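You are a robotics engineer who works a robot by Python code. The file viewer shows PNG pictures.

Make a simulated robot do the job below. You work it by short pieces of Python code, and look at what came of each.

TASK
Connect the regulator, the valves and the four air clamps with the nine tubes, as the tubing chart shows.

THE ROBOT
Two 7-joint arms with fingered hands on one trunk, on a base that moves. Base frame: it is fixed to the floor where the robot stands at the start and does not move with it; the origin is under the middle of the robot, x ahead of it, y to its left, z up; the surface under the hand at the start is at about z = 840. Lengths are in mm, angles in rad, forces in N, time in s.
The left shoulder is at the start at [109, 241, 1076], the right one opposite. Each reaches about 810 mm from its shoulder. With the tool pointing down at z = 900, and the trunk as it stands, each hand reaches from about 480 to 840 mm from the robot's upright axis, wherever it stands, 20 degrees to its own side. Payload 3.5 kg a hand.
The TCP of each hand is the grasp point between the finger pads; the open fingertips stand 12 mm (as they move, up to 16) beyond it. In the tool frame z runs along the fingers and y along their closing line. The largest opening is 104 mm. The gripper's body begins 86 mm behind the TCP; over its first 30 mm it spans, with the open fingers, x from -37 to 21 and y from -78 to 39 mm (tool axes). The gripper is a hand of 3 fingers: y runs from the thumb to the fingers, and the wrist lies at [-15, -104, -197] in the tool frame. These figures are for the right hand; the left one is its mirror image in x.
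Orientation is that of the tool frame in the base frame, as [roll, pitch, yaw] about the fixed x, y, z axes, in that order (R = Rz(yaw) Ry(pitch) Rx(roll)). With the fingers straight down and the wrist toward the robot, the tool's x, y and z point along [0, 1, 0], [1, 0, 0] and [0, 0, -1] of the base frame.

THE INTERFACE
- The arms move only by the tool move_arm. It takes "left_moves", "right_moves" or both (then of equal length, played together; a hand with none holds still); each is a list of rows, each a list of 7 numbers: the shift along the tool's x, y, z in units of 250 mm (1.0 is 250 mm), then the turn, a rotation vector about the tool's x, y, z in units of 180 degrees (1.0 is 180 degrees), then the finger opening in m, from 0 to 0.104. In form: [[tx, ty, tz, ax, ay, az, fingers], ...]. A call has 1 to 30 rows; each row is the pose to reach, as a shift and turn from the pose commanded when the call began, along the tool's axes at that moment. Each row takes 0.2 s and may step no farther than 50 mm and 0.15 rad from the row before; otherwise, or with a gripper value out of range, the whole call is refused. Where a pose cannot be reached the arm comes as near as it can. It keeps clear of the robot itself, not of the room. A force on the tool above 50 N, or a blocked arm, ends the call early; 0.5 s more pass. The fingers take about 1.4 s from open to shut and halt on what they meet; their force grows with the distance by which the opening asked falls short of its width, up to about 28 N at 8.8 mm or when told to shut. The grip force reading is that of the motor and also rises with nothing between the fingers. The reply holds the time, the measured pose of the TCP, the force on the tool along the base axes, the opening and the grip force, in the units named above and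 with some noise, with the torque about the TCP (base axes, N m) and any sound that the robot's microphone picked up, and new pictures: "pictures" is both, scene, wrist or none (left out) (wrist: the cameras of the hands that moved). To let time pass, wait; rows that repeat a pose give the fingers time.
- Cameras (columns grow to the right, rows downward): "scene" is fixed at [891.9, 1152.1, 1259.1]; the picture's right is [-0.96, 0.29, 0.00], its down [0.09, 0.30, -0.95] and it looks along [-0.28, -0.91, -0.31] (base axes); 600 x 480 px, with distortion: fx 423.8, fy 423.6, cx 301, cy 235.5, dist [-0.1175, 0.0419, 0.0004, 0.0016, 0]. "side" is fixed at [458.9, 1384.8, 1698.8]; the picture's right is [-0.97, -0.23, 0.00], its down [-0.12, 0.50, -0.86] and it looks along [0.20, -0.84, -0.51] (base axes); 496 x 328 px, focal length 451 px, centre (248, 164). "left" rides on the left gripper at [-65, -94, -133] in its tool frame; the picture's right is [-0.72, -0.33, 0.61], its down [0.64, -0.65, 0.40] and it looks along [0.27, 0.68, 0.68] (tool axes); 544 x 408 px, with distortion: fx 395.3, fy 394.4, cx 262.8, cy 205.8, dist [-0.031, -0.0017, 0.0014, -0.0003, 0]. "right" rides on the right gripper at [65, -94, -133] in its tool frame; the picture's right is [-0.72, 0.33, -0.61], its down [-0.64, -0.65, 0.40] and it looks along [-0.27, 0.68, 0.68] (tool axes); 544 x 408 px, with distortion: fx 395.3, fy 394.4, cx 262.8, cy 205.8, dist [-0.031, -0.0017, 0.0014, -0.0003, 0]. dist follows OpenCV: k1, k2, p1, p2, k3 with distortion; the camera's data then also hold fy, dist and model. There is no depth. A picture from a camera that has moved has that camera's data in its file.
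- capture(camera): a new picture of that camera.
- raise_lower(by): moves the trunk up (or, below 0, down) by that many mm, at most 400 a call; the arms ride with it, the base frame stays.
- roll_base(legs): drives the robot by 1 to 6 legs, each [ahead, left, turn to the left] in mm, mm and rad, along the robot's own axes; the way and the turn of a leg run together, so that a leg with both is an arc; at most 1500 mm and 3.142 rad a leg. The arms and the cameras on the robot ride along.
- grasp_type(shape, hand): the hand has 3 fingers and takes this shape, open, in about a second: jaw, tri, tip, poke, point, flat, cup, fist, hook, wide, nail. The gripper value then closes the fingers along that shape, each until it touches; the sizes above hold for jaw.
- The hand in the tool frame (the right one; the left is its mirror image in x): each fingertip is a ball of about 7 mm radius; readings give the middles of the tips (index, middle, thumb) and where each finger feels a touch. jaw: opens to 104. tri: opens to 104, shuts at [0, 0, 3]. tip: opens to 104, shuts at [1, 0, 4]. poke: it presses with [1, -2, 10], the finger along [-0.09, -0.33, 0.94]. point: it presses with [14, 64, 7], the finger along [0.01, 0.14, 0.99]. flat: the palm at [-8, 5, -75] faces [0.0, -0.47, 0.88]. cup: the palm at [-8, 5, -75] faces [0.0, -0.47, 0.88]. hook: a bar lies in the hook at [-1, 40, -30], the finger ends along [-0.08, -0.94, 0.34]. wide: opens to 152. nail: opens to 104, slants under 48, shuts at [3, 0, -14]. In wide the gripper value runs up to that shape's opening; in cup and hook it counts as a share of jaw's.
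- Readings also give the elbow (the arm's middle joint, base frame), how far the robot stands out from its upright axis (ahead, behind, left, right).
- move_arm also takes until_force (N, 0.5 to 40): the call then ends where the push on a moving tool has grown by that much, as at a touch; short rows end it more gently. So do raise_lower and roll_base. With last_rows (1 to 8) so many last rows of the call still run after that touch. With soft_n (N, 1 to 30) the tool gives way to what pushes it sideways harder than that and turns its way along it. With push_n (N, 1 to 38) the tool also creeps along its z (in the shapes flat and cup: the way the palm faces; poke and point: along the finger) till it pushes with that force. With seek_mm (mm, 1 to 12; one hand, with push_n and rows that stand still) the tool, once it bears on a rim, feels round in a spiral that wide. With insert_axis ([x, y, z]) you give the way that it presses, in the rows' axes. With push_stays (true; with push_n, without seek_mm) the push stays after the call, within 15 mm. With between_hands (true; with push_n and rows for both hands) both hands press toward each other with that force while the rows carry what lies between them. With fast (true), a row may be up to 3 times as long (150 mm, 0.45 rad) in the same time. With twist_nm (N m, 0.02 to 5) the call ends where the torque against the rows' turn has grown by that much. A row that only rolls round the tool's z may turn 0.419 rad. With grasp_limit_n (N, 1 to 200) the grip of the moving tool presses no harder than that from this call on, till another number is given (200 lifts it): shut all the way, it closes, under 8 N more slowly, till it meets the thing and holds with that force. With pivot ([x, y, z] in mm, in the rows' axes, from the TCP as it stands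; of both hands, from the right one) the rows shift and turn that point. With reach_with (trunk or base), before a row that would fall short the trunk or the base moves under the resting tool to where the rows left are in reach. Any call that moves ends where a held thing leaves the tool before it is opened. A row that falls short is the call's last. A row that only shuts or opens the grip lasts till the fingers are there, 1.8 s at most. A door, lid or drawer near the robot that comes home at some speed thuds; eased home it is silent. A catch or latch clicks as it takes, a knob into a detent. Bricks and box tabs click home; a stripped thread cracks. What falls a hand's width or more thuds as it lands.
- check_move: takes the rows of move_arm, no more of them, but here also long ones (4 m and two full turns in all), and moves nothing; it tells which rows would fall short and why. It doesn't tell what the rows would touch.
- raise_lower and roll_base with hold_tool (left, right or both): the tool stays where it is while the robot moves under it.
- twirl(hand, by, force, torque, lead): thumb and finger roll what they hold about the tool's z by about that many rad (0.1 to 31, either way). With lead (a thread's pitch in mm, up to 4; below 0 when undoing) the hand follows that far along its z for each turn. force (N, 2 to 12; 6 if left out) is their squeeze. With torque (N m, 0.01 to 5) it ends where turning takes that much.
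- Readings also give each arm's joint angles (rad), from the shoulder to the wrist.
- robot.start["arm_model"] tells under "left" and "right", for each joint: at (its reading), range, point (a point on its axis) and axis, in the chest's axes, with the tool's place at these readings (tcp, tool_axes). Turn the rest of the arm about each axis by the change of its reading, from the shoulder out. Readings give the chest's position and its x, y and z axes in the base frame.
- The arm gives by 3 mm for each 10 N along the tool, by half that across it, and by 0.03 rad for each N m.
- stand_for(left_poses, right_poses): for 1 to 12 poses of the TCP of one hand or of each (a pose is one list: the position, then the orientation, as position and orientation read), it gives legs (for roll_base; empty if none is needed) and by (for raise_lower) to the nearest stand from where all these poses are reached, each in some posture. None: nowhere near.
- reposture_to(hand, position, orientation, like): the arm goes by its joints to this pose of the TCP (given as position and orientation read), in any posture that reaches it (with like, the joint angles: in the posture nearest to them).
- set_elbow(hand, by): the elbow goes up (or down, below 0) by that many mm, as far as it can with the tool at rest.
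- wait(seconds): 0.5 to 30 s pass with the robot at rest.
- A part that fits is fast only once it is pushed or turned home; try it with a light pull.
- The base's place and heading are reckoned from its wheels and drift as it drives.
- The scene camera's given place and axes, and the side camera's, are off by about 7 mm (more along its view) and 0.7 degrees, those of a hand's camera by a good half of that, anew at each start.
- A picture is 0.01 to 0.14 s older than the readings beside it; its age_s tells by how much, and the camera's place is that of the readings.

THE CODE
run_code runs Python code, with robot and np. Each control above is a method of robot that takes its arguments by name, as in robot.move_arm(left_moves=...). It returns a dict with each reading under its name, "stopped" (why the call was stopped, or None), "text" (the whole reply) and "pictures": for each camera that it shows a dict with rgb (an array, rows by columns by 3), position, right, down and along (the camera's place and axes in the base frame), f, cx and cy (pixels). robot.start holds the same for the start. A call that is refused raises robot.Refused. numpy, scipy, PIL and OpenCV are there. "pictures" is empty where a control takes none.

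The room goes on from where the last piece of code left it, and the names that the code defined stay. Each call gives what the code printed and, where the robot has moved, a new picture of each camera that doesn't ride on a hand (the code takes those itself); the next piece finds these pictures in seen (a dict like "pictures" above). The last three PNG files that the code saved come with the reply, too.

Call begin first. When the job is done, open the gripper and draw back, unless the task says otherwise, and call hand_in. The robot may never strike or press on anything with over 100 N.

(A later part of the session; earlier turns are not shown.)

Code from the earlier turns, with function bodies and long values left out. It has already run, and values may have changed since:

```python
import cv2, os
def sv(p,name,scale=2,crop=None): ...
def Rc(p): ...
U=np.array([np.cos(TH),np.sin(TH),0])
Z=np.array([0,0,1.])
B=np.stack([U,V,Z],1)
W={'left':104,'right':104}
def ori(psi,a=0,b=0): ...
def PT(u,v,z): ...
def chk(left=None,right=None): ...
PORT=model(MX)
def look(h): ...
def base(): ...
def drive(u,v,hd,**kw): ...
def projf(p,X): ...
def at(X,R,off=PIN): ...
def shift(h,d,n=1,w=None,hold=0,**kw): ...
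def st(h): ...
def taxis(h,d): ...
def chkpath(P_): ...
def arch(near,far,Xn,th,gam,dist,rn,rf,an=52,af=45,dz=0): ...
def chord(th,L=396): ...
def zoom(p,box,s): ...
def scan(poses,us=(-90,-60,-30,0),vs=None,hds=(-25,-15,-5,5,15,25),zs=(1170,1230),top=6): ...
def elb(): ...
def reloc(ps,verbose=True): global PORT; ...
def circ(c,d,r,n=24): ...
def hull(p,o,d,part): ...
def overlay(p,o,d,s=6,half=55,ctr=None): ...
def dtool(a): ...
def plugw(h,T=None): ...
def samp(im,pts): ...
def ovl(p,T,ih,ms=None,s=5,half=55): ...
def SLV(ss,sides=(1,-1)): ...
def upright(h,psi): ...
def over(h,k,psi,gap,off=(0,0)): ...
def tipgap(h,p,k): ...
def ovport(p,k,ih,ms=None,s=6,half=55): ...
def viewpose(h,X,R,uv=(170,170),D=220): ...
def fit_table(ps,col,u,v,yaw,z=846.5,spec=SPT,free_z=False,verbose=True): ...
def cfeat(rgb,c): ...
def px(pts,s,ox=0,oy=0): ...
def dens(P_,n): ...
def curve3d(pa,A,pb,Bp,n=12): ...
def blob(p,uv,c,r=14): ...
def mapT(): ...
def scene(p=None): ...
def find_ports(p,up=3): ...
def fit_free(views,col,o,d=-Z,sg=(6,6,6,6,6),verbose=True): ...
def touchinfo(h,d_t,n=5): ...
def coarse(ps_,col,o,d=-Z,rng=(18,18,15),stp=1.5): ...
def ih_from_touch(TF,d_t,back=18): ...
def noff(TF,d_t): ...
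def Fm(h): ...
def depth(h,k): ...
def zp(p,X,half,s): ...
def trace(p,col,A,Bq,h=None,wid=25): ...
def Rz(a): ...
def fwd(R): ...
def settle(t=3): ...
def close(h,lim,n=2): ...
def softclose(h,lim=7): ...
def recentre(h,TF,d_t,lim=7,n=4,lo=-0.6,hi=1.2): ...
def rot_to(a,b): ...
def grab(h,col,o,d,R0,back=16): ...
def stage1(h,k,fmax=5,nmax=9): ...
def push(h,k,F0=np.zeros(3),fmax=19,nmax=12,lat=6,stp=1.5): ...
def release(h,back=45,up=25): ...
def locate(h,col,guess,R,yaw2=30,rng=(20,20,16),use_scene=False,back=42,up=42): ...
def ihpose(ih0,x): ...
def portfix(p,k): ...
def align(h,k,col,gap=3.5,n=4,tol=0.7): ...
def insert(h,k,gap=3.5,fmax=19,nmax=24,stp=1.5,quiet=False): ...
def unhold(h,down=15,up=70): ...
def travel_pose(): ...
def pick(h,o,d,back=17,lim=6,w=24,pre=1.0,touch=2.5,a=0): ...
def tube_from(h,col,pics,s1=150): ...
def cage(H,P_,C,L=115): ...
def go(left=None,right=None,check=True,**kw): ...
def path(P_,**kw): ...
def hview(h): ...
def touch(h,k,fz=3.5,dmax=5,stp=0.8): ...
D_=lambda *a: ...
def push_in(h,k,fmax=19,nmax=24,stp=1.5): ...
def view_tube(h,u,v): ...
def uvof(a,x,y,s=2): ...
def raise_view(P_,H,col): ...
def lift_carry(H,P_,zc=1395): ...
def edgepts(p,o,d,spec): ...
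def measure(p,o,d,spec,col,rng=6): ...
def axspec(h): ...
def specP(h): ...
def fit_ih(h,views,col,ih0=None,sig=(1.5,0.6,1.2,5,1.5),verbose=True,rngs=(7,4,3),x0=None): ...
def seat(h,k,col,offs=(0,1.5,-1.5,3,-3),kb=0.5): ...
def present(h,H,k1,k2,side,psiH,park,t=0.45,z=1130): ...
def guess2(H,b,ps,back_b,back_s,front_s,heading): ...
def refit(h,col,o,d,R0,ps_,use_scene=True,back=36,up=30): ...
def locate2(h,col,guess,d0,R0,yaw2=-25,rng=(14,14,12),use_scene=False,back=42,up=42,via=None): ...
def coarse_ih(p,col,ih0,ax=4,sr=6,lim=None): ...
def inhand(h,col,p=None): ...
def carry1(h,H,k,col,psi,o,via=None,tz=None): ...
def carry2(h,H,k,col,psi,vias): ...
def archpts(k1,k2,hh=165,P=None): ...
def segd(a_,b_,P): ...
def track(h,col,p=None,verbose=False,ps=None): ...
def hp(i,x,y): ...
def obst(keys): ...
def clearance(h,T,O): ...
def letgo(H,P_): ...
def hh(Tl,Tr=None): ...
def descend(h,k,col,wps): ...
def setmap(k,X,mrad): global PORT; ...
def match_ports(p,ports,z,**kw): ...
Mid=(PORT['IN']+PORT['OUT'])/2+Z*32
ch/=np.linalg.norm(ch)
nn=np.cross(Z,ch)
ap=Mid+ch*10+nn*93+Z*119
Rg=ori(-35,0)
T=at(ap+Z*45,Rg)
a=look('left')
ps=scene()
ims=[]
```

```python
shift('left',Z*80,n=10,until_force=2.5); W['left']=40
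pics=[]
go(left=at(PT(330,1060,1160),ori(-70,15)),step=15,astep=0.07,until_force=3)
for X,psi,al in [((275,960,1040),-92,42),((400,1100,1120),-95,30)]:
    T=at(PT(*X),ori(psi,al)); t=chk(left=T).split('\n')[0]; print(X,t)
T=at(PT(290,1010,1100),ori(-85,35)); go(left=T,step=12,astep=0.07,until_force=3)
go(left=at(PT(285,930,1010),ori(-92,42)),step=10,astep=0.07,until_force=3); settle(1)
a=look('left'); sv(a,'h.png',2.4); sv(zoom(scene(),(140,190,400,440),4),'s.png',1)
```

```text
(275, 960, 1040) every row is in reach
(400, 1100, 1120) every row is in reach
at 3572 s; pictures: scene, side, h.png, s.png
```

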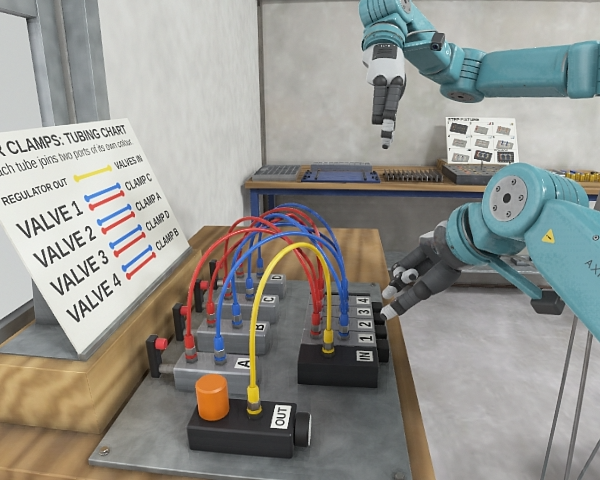

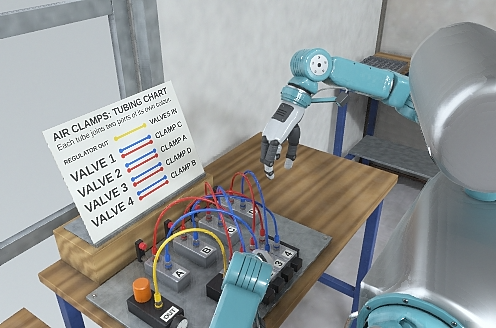

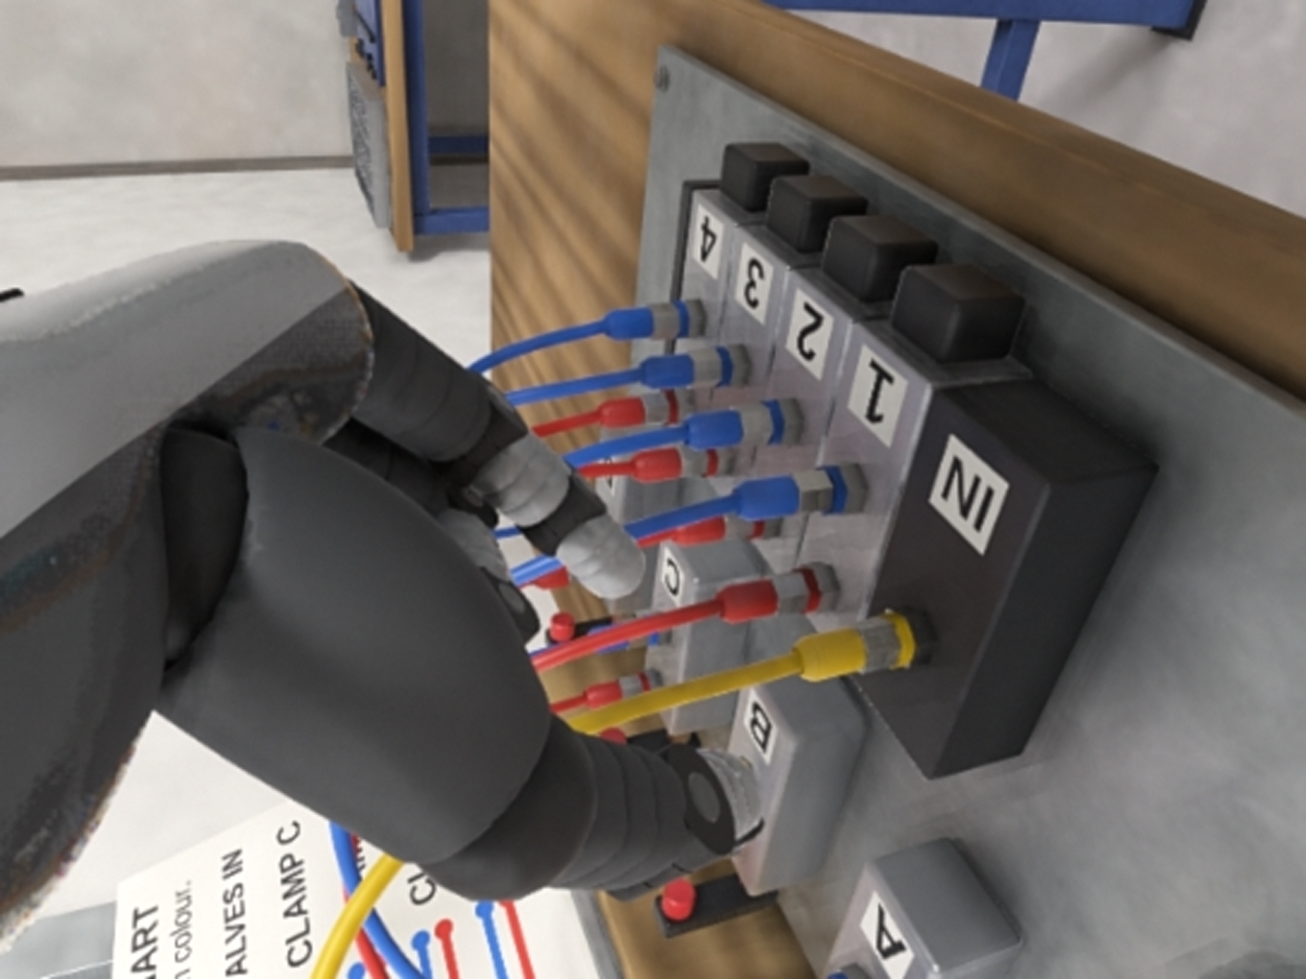

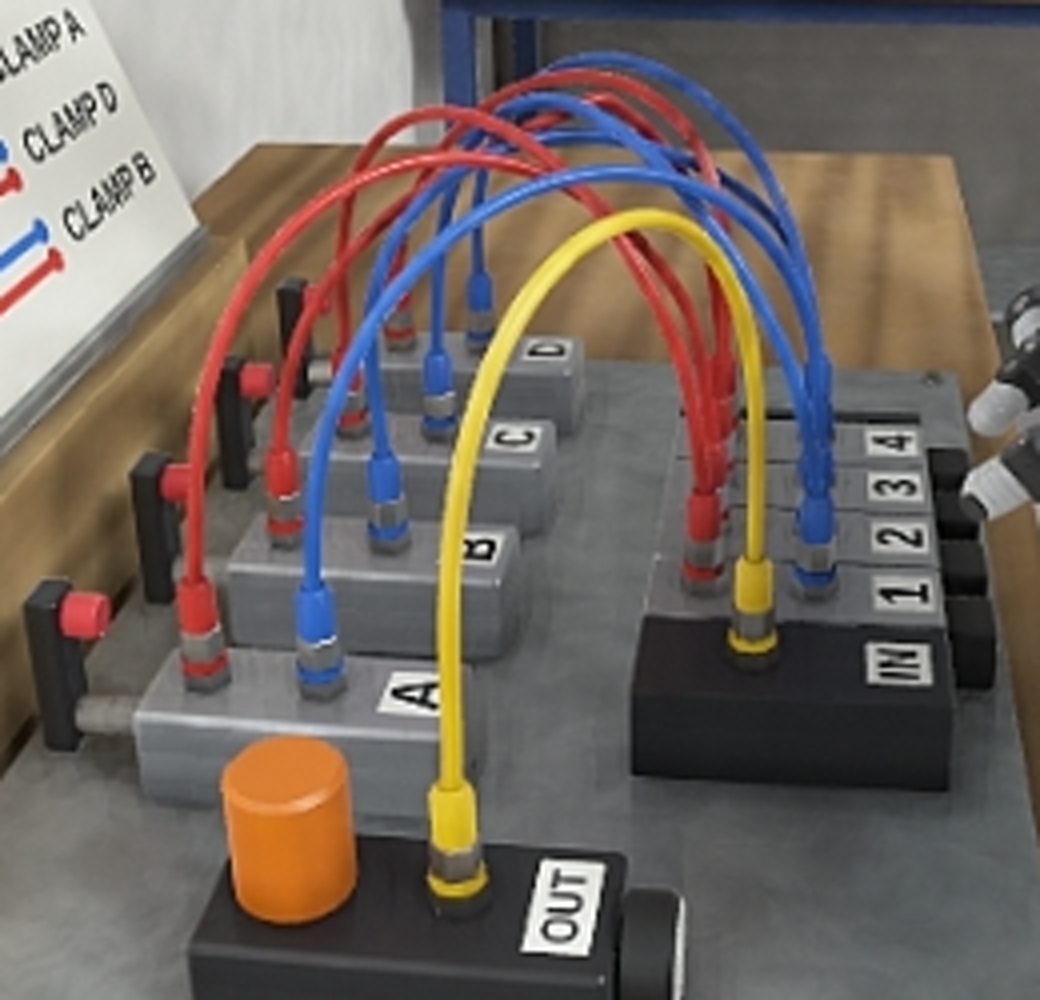

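```python
go(left=at(PT(255,1010,1130),ori(-80,15)),step=12,astep=0.07,until_force=3)
travel_pose()
drive(-70,560,0)
go(right=at(PT(400,450,1130),ori(95,-20)),step=15,astep=0.07,until_force=3)
go(right=at(PT(510,470,990),ori(112,-42)),step=12,astep=0.07,until_force=3); settle(1)
b1=look('right')
go(right=at(PT(520,520,1170),ori(140,-42)),step=12,astep=0.07,until_force=3); settle(1)
b2=look('right')
sv(b1,'h.png',2.4); sv(b2,'o.png',2.4)
sd_=robot.capture(camera='side')['pictures']['side']; sv(zoom(sd_,(120,150,320,320),5),'s.png',1)
```

```text
base [-74.1 572.   -0.4]
right off by 3.1 0.003
at 3604 s; pictures: scene, side, h.png, o.png, s.png
```

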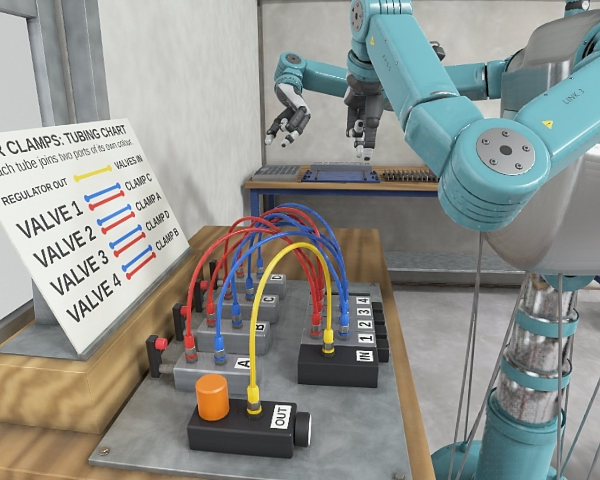

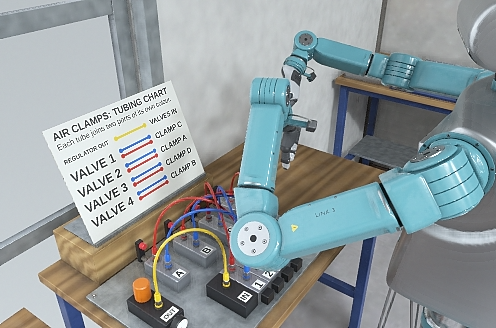

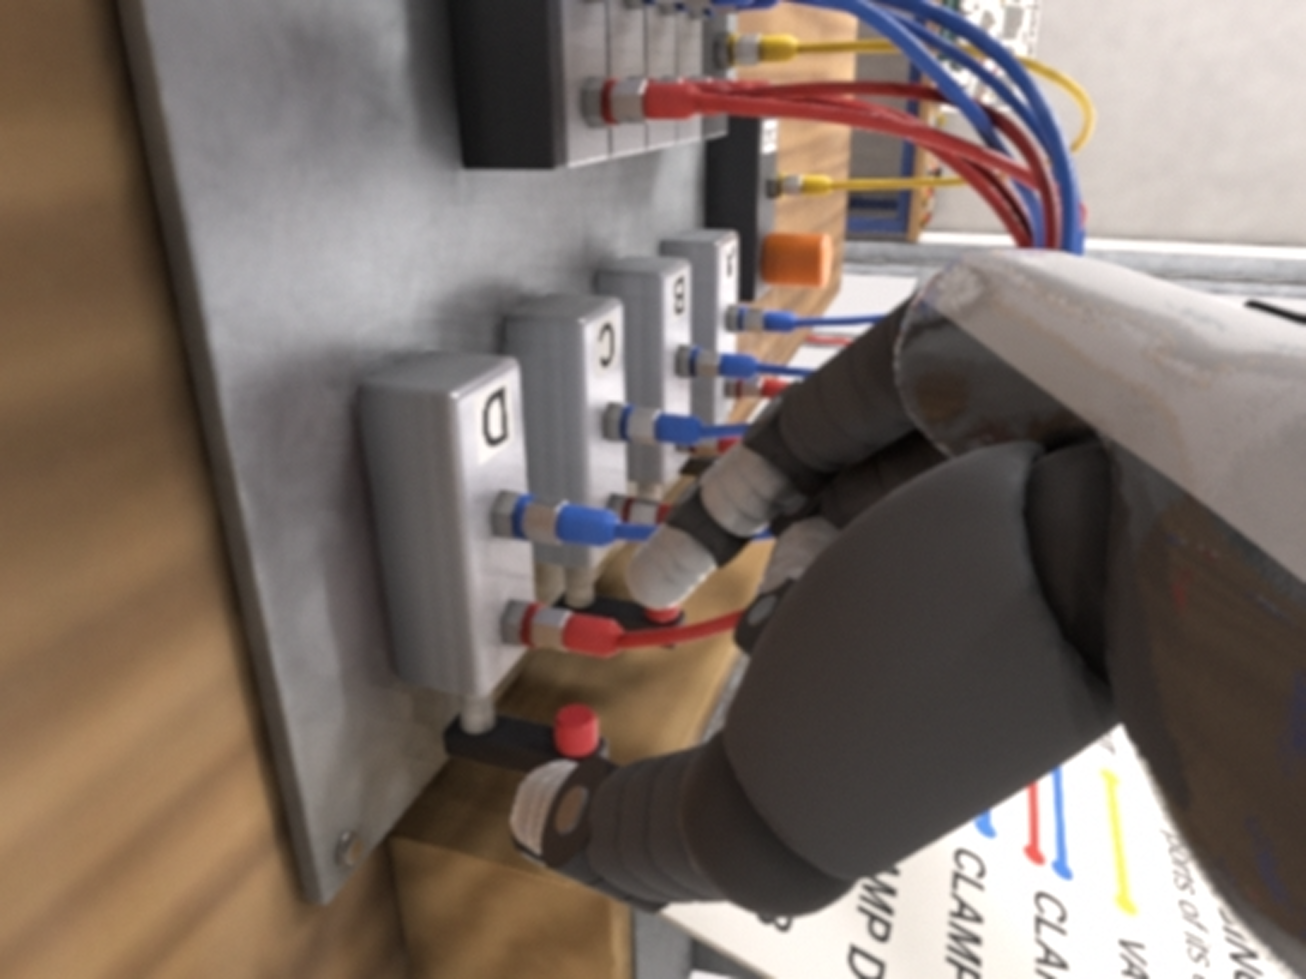

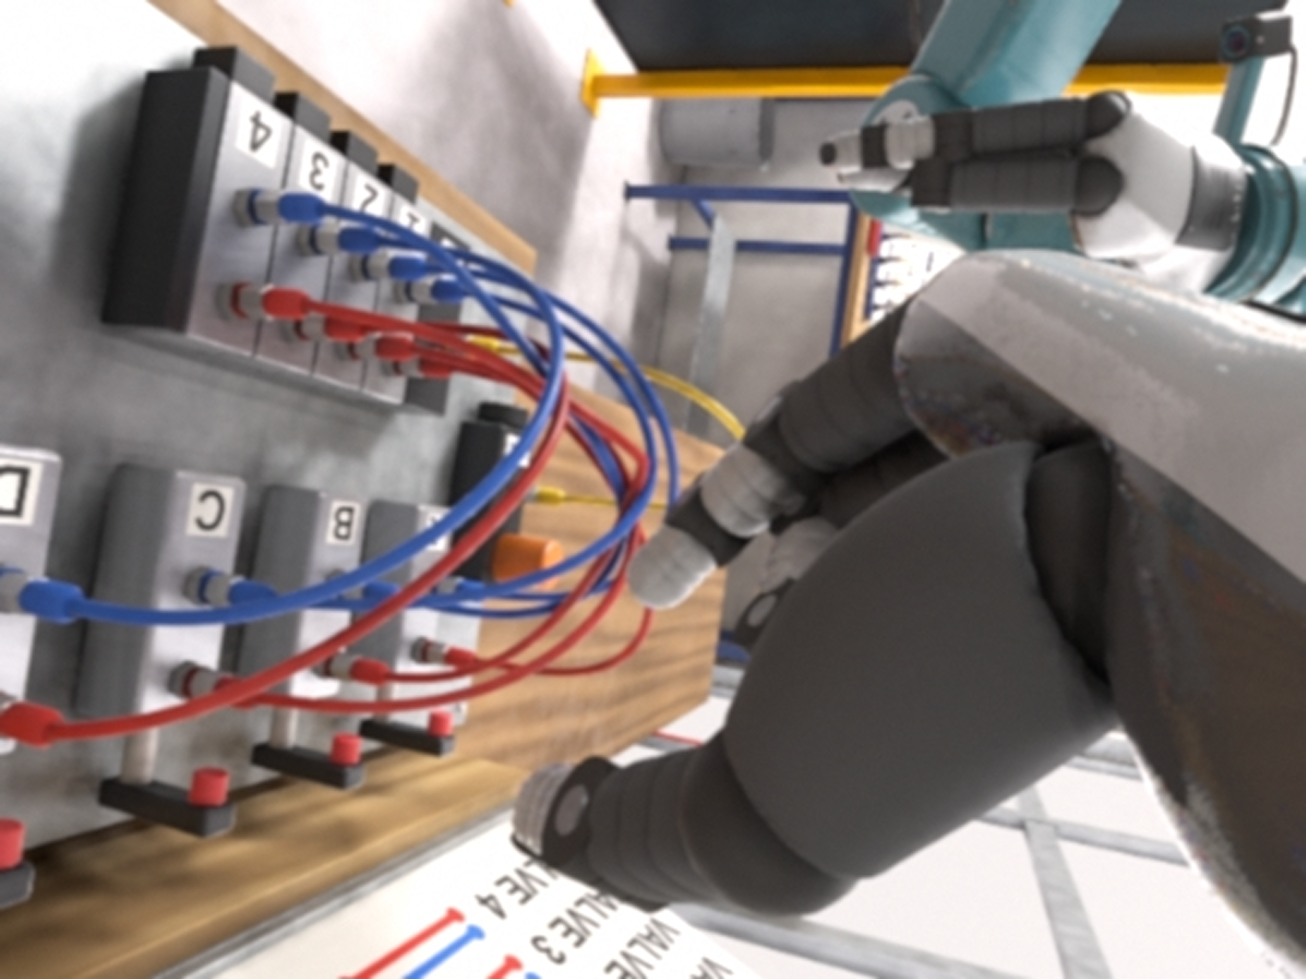

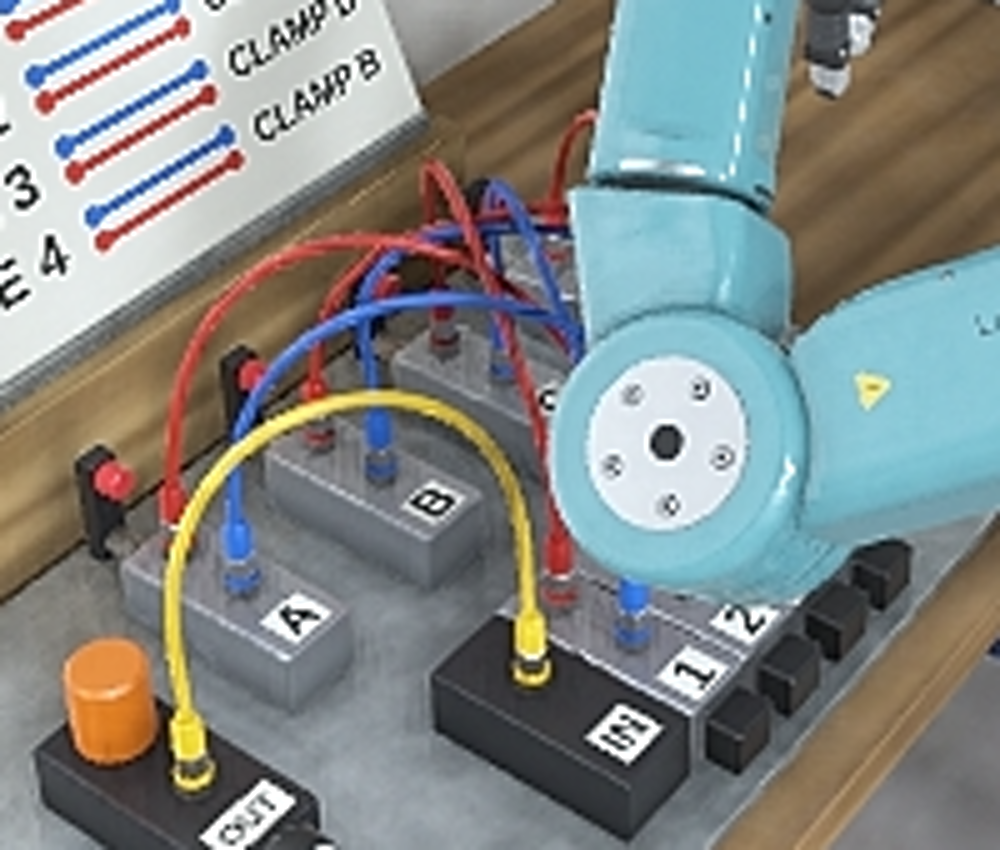

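```python
go(right=at(PT(470,540,1170),ori(115,-25)),step=12,astep=0.07,until_force=3)
go(right=at(PT(470,560,1150),ori(125,-15)),step=12,astep=0.07,until_force=3); settle(1)
b2=look('right'); sv(b2,'o.png',2.4)
travel_pose()
u0,v0,hd=base(); drive(u0-200,v0,hd)
shift('left',[0,0,0],w=80,hold=1); shift('right',[0,0,0],w=80,hold=1)
settle(10); st('left'); st('right')
sv(scene(),'s.png',2)
sd_=robot.capture(camera='side')['pictures']['side']; sv(zoom(sd_,(80,90,340,325),5),'h.png',1)
```

```text
right off by 4.4 0.005
base [-270.3  571.8   -0.6]
left pin [ 126.29  699.37 1168.1 ] F [-0.15 -0.17  0.3 ] w 81.7 g 0.1 tips [[0.2, 46.8, 3.6], [0.4, -48.4, 2.5]] touch None
right pin [ 148.74  439.8  1171.7 ] F [-0.06  0.41 -0.3 ] w 81.1 g 0.0 tips [[0.0, 46.8, 4.2], [-0.2, -48.9, 3.1]] touch None
at 3627 s; pictures: scene, side, o.png, s.png, h.png
```

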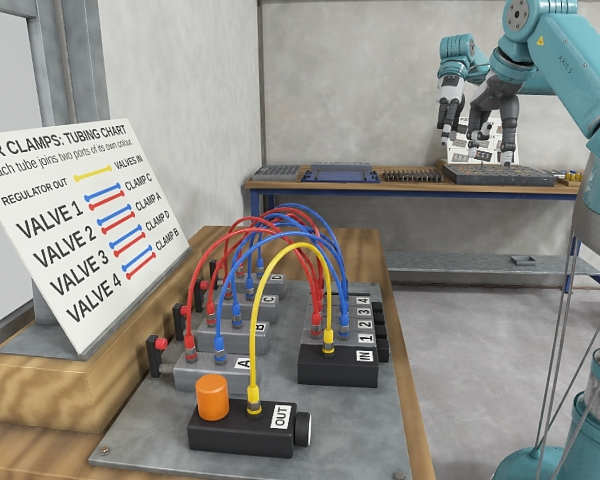

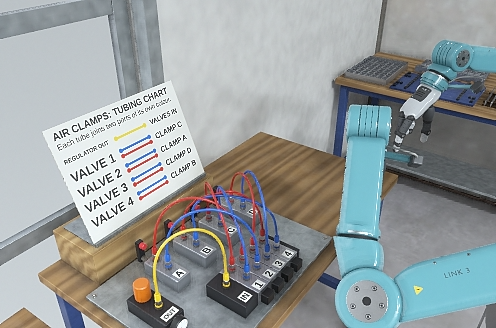

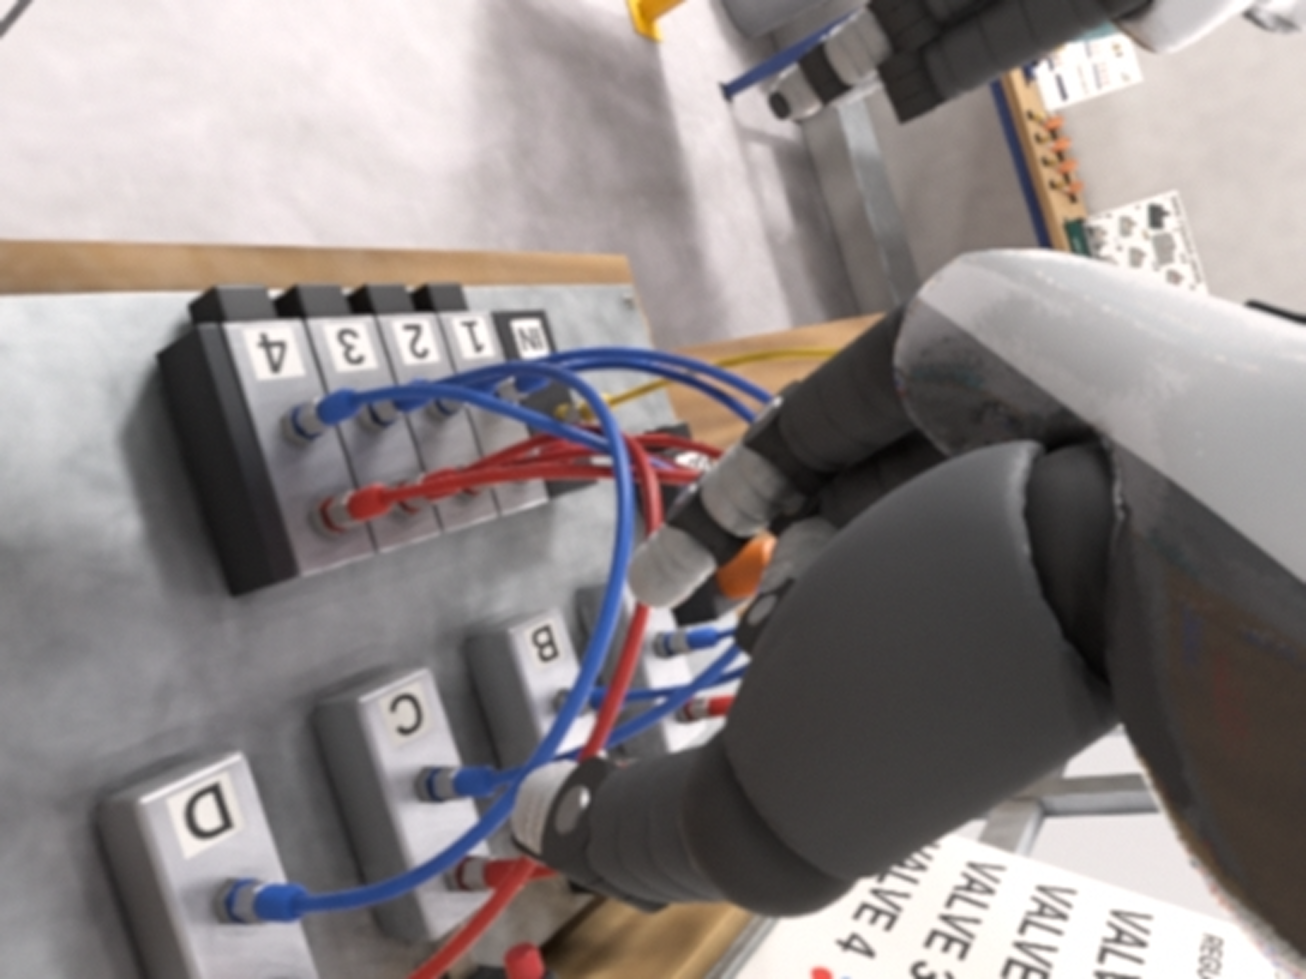

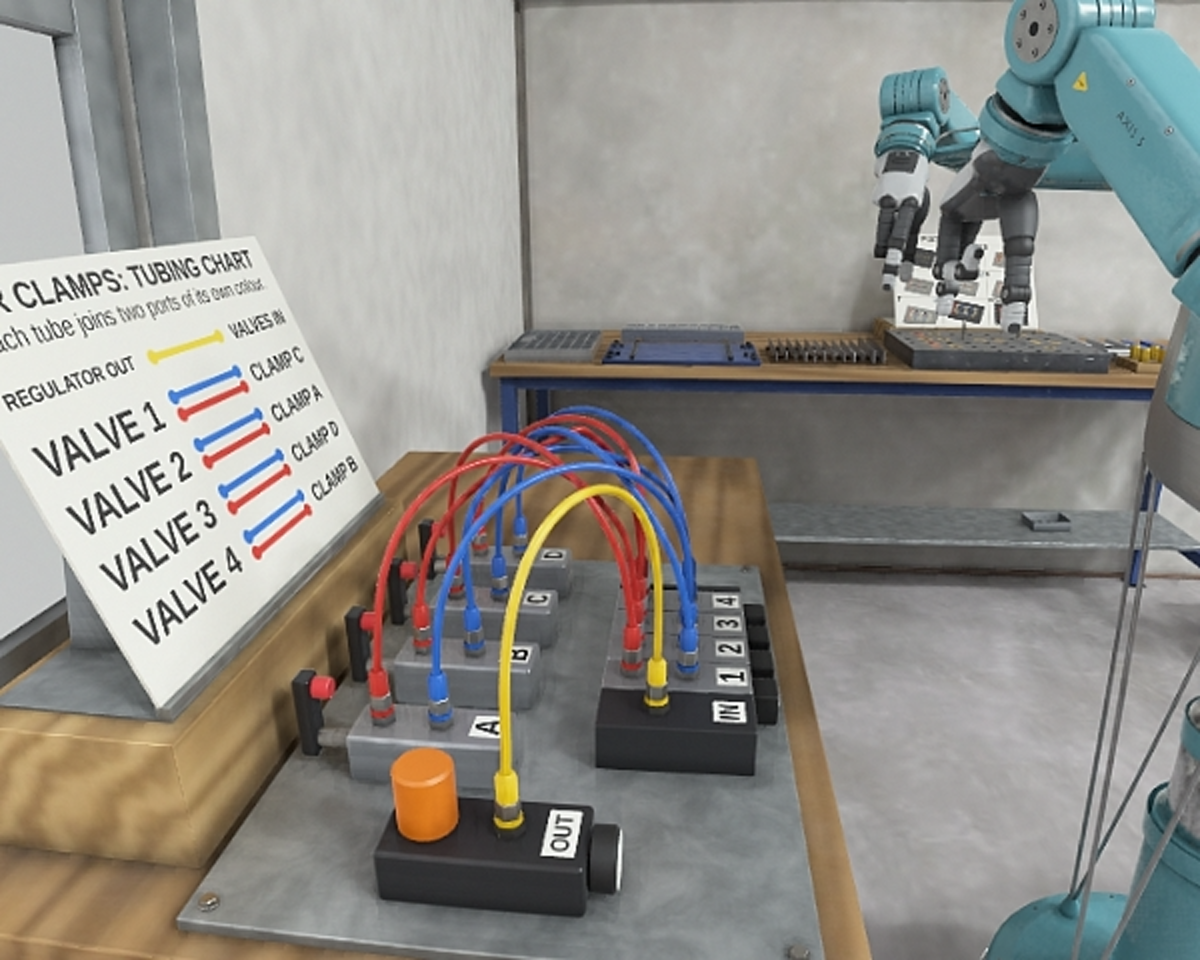

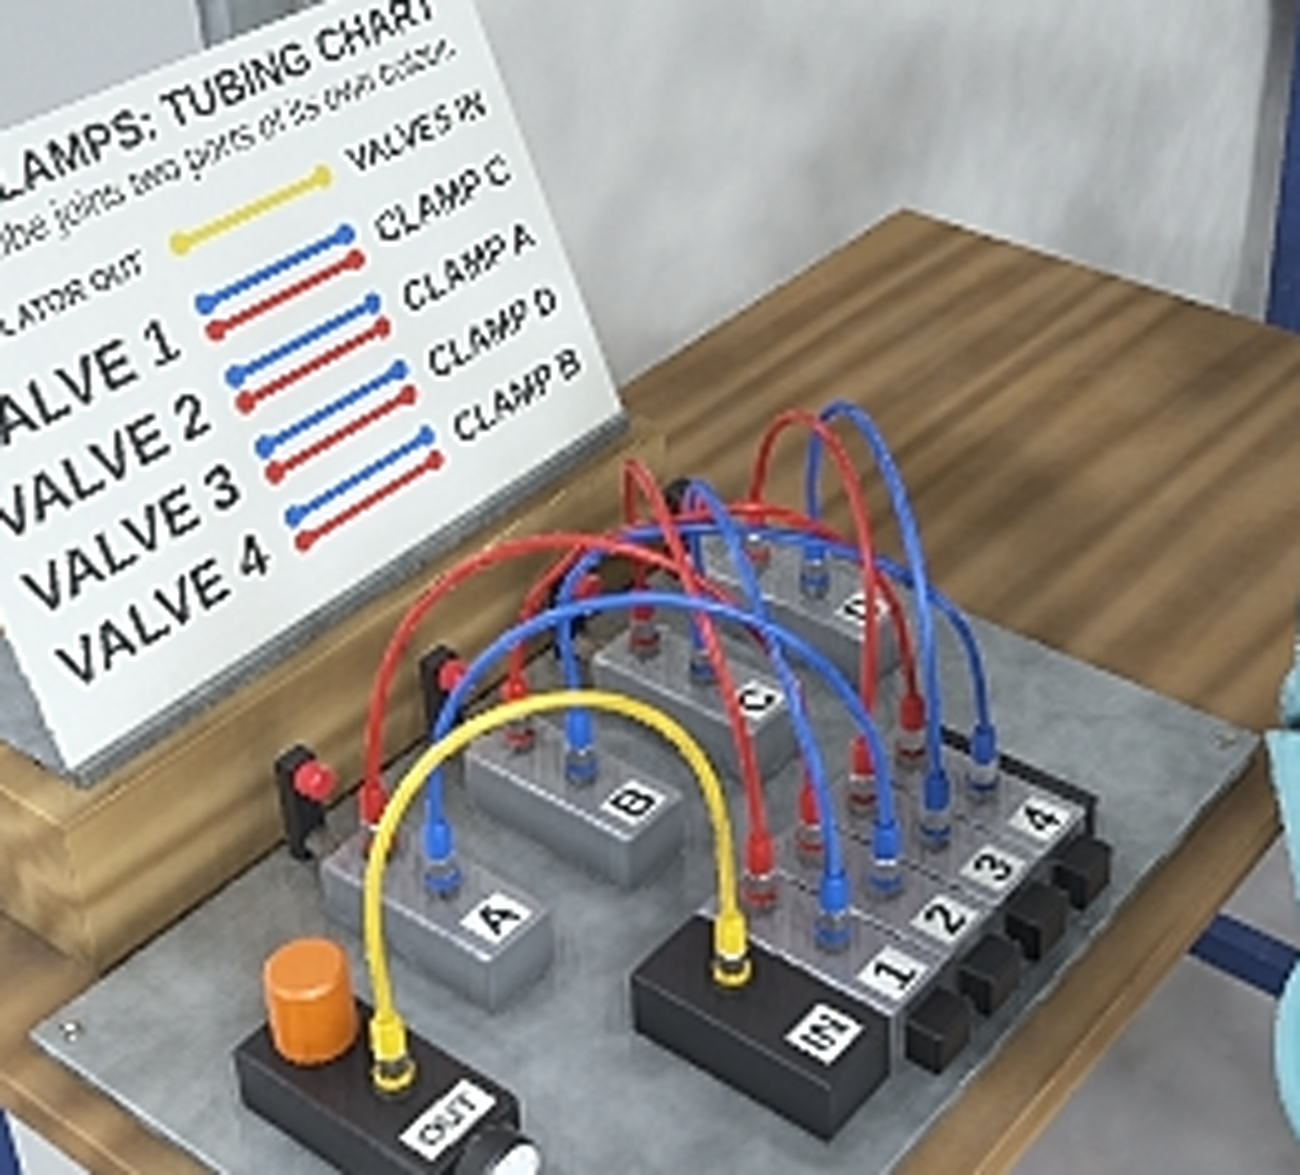

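Request:
hand_in()

```text
Handed in.
```

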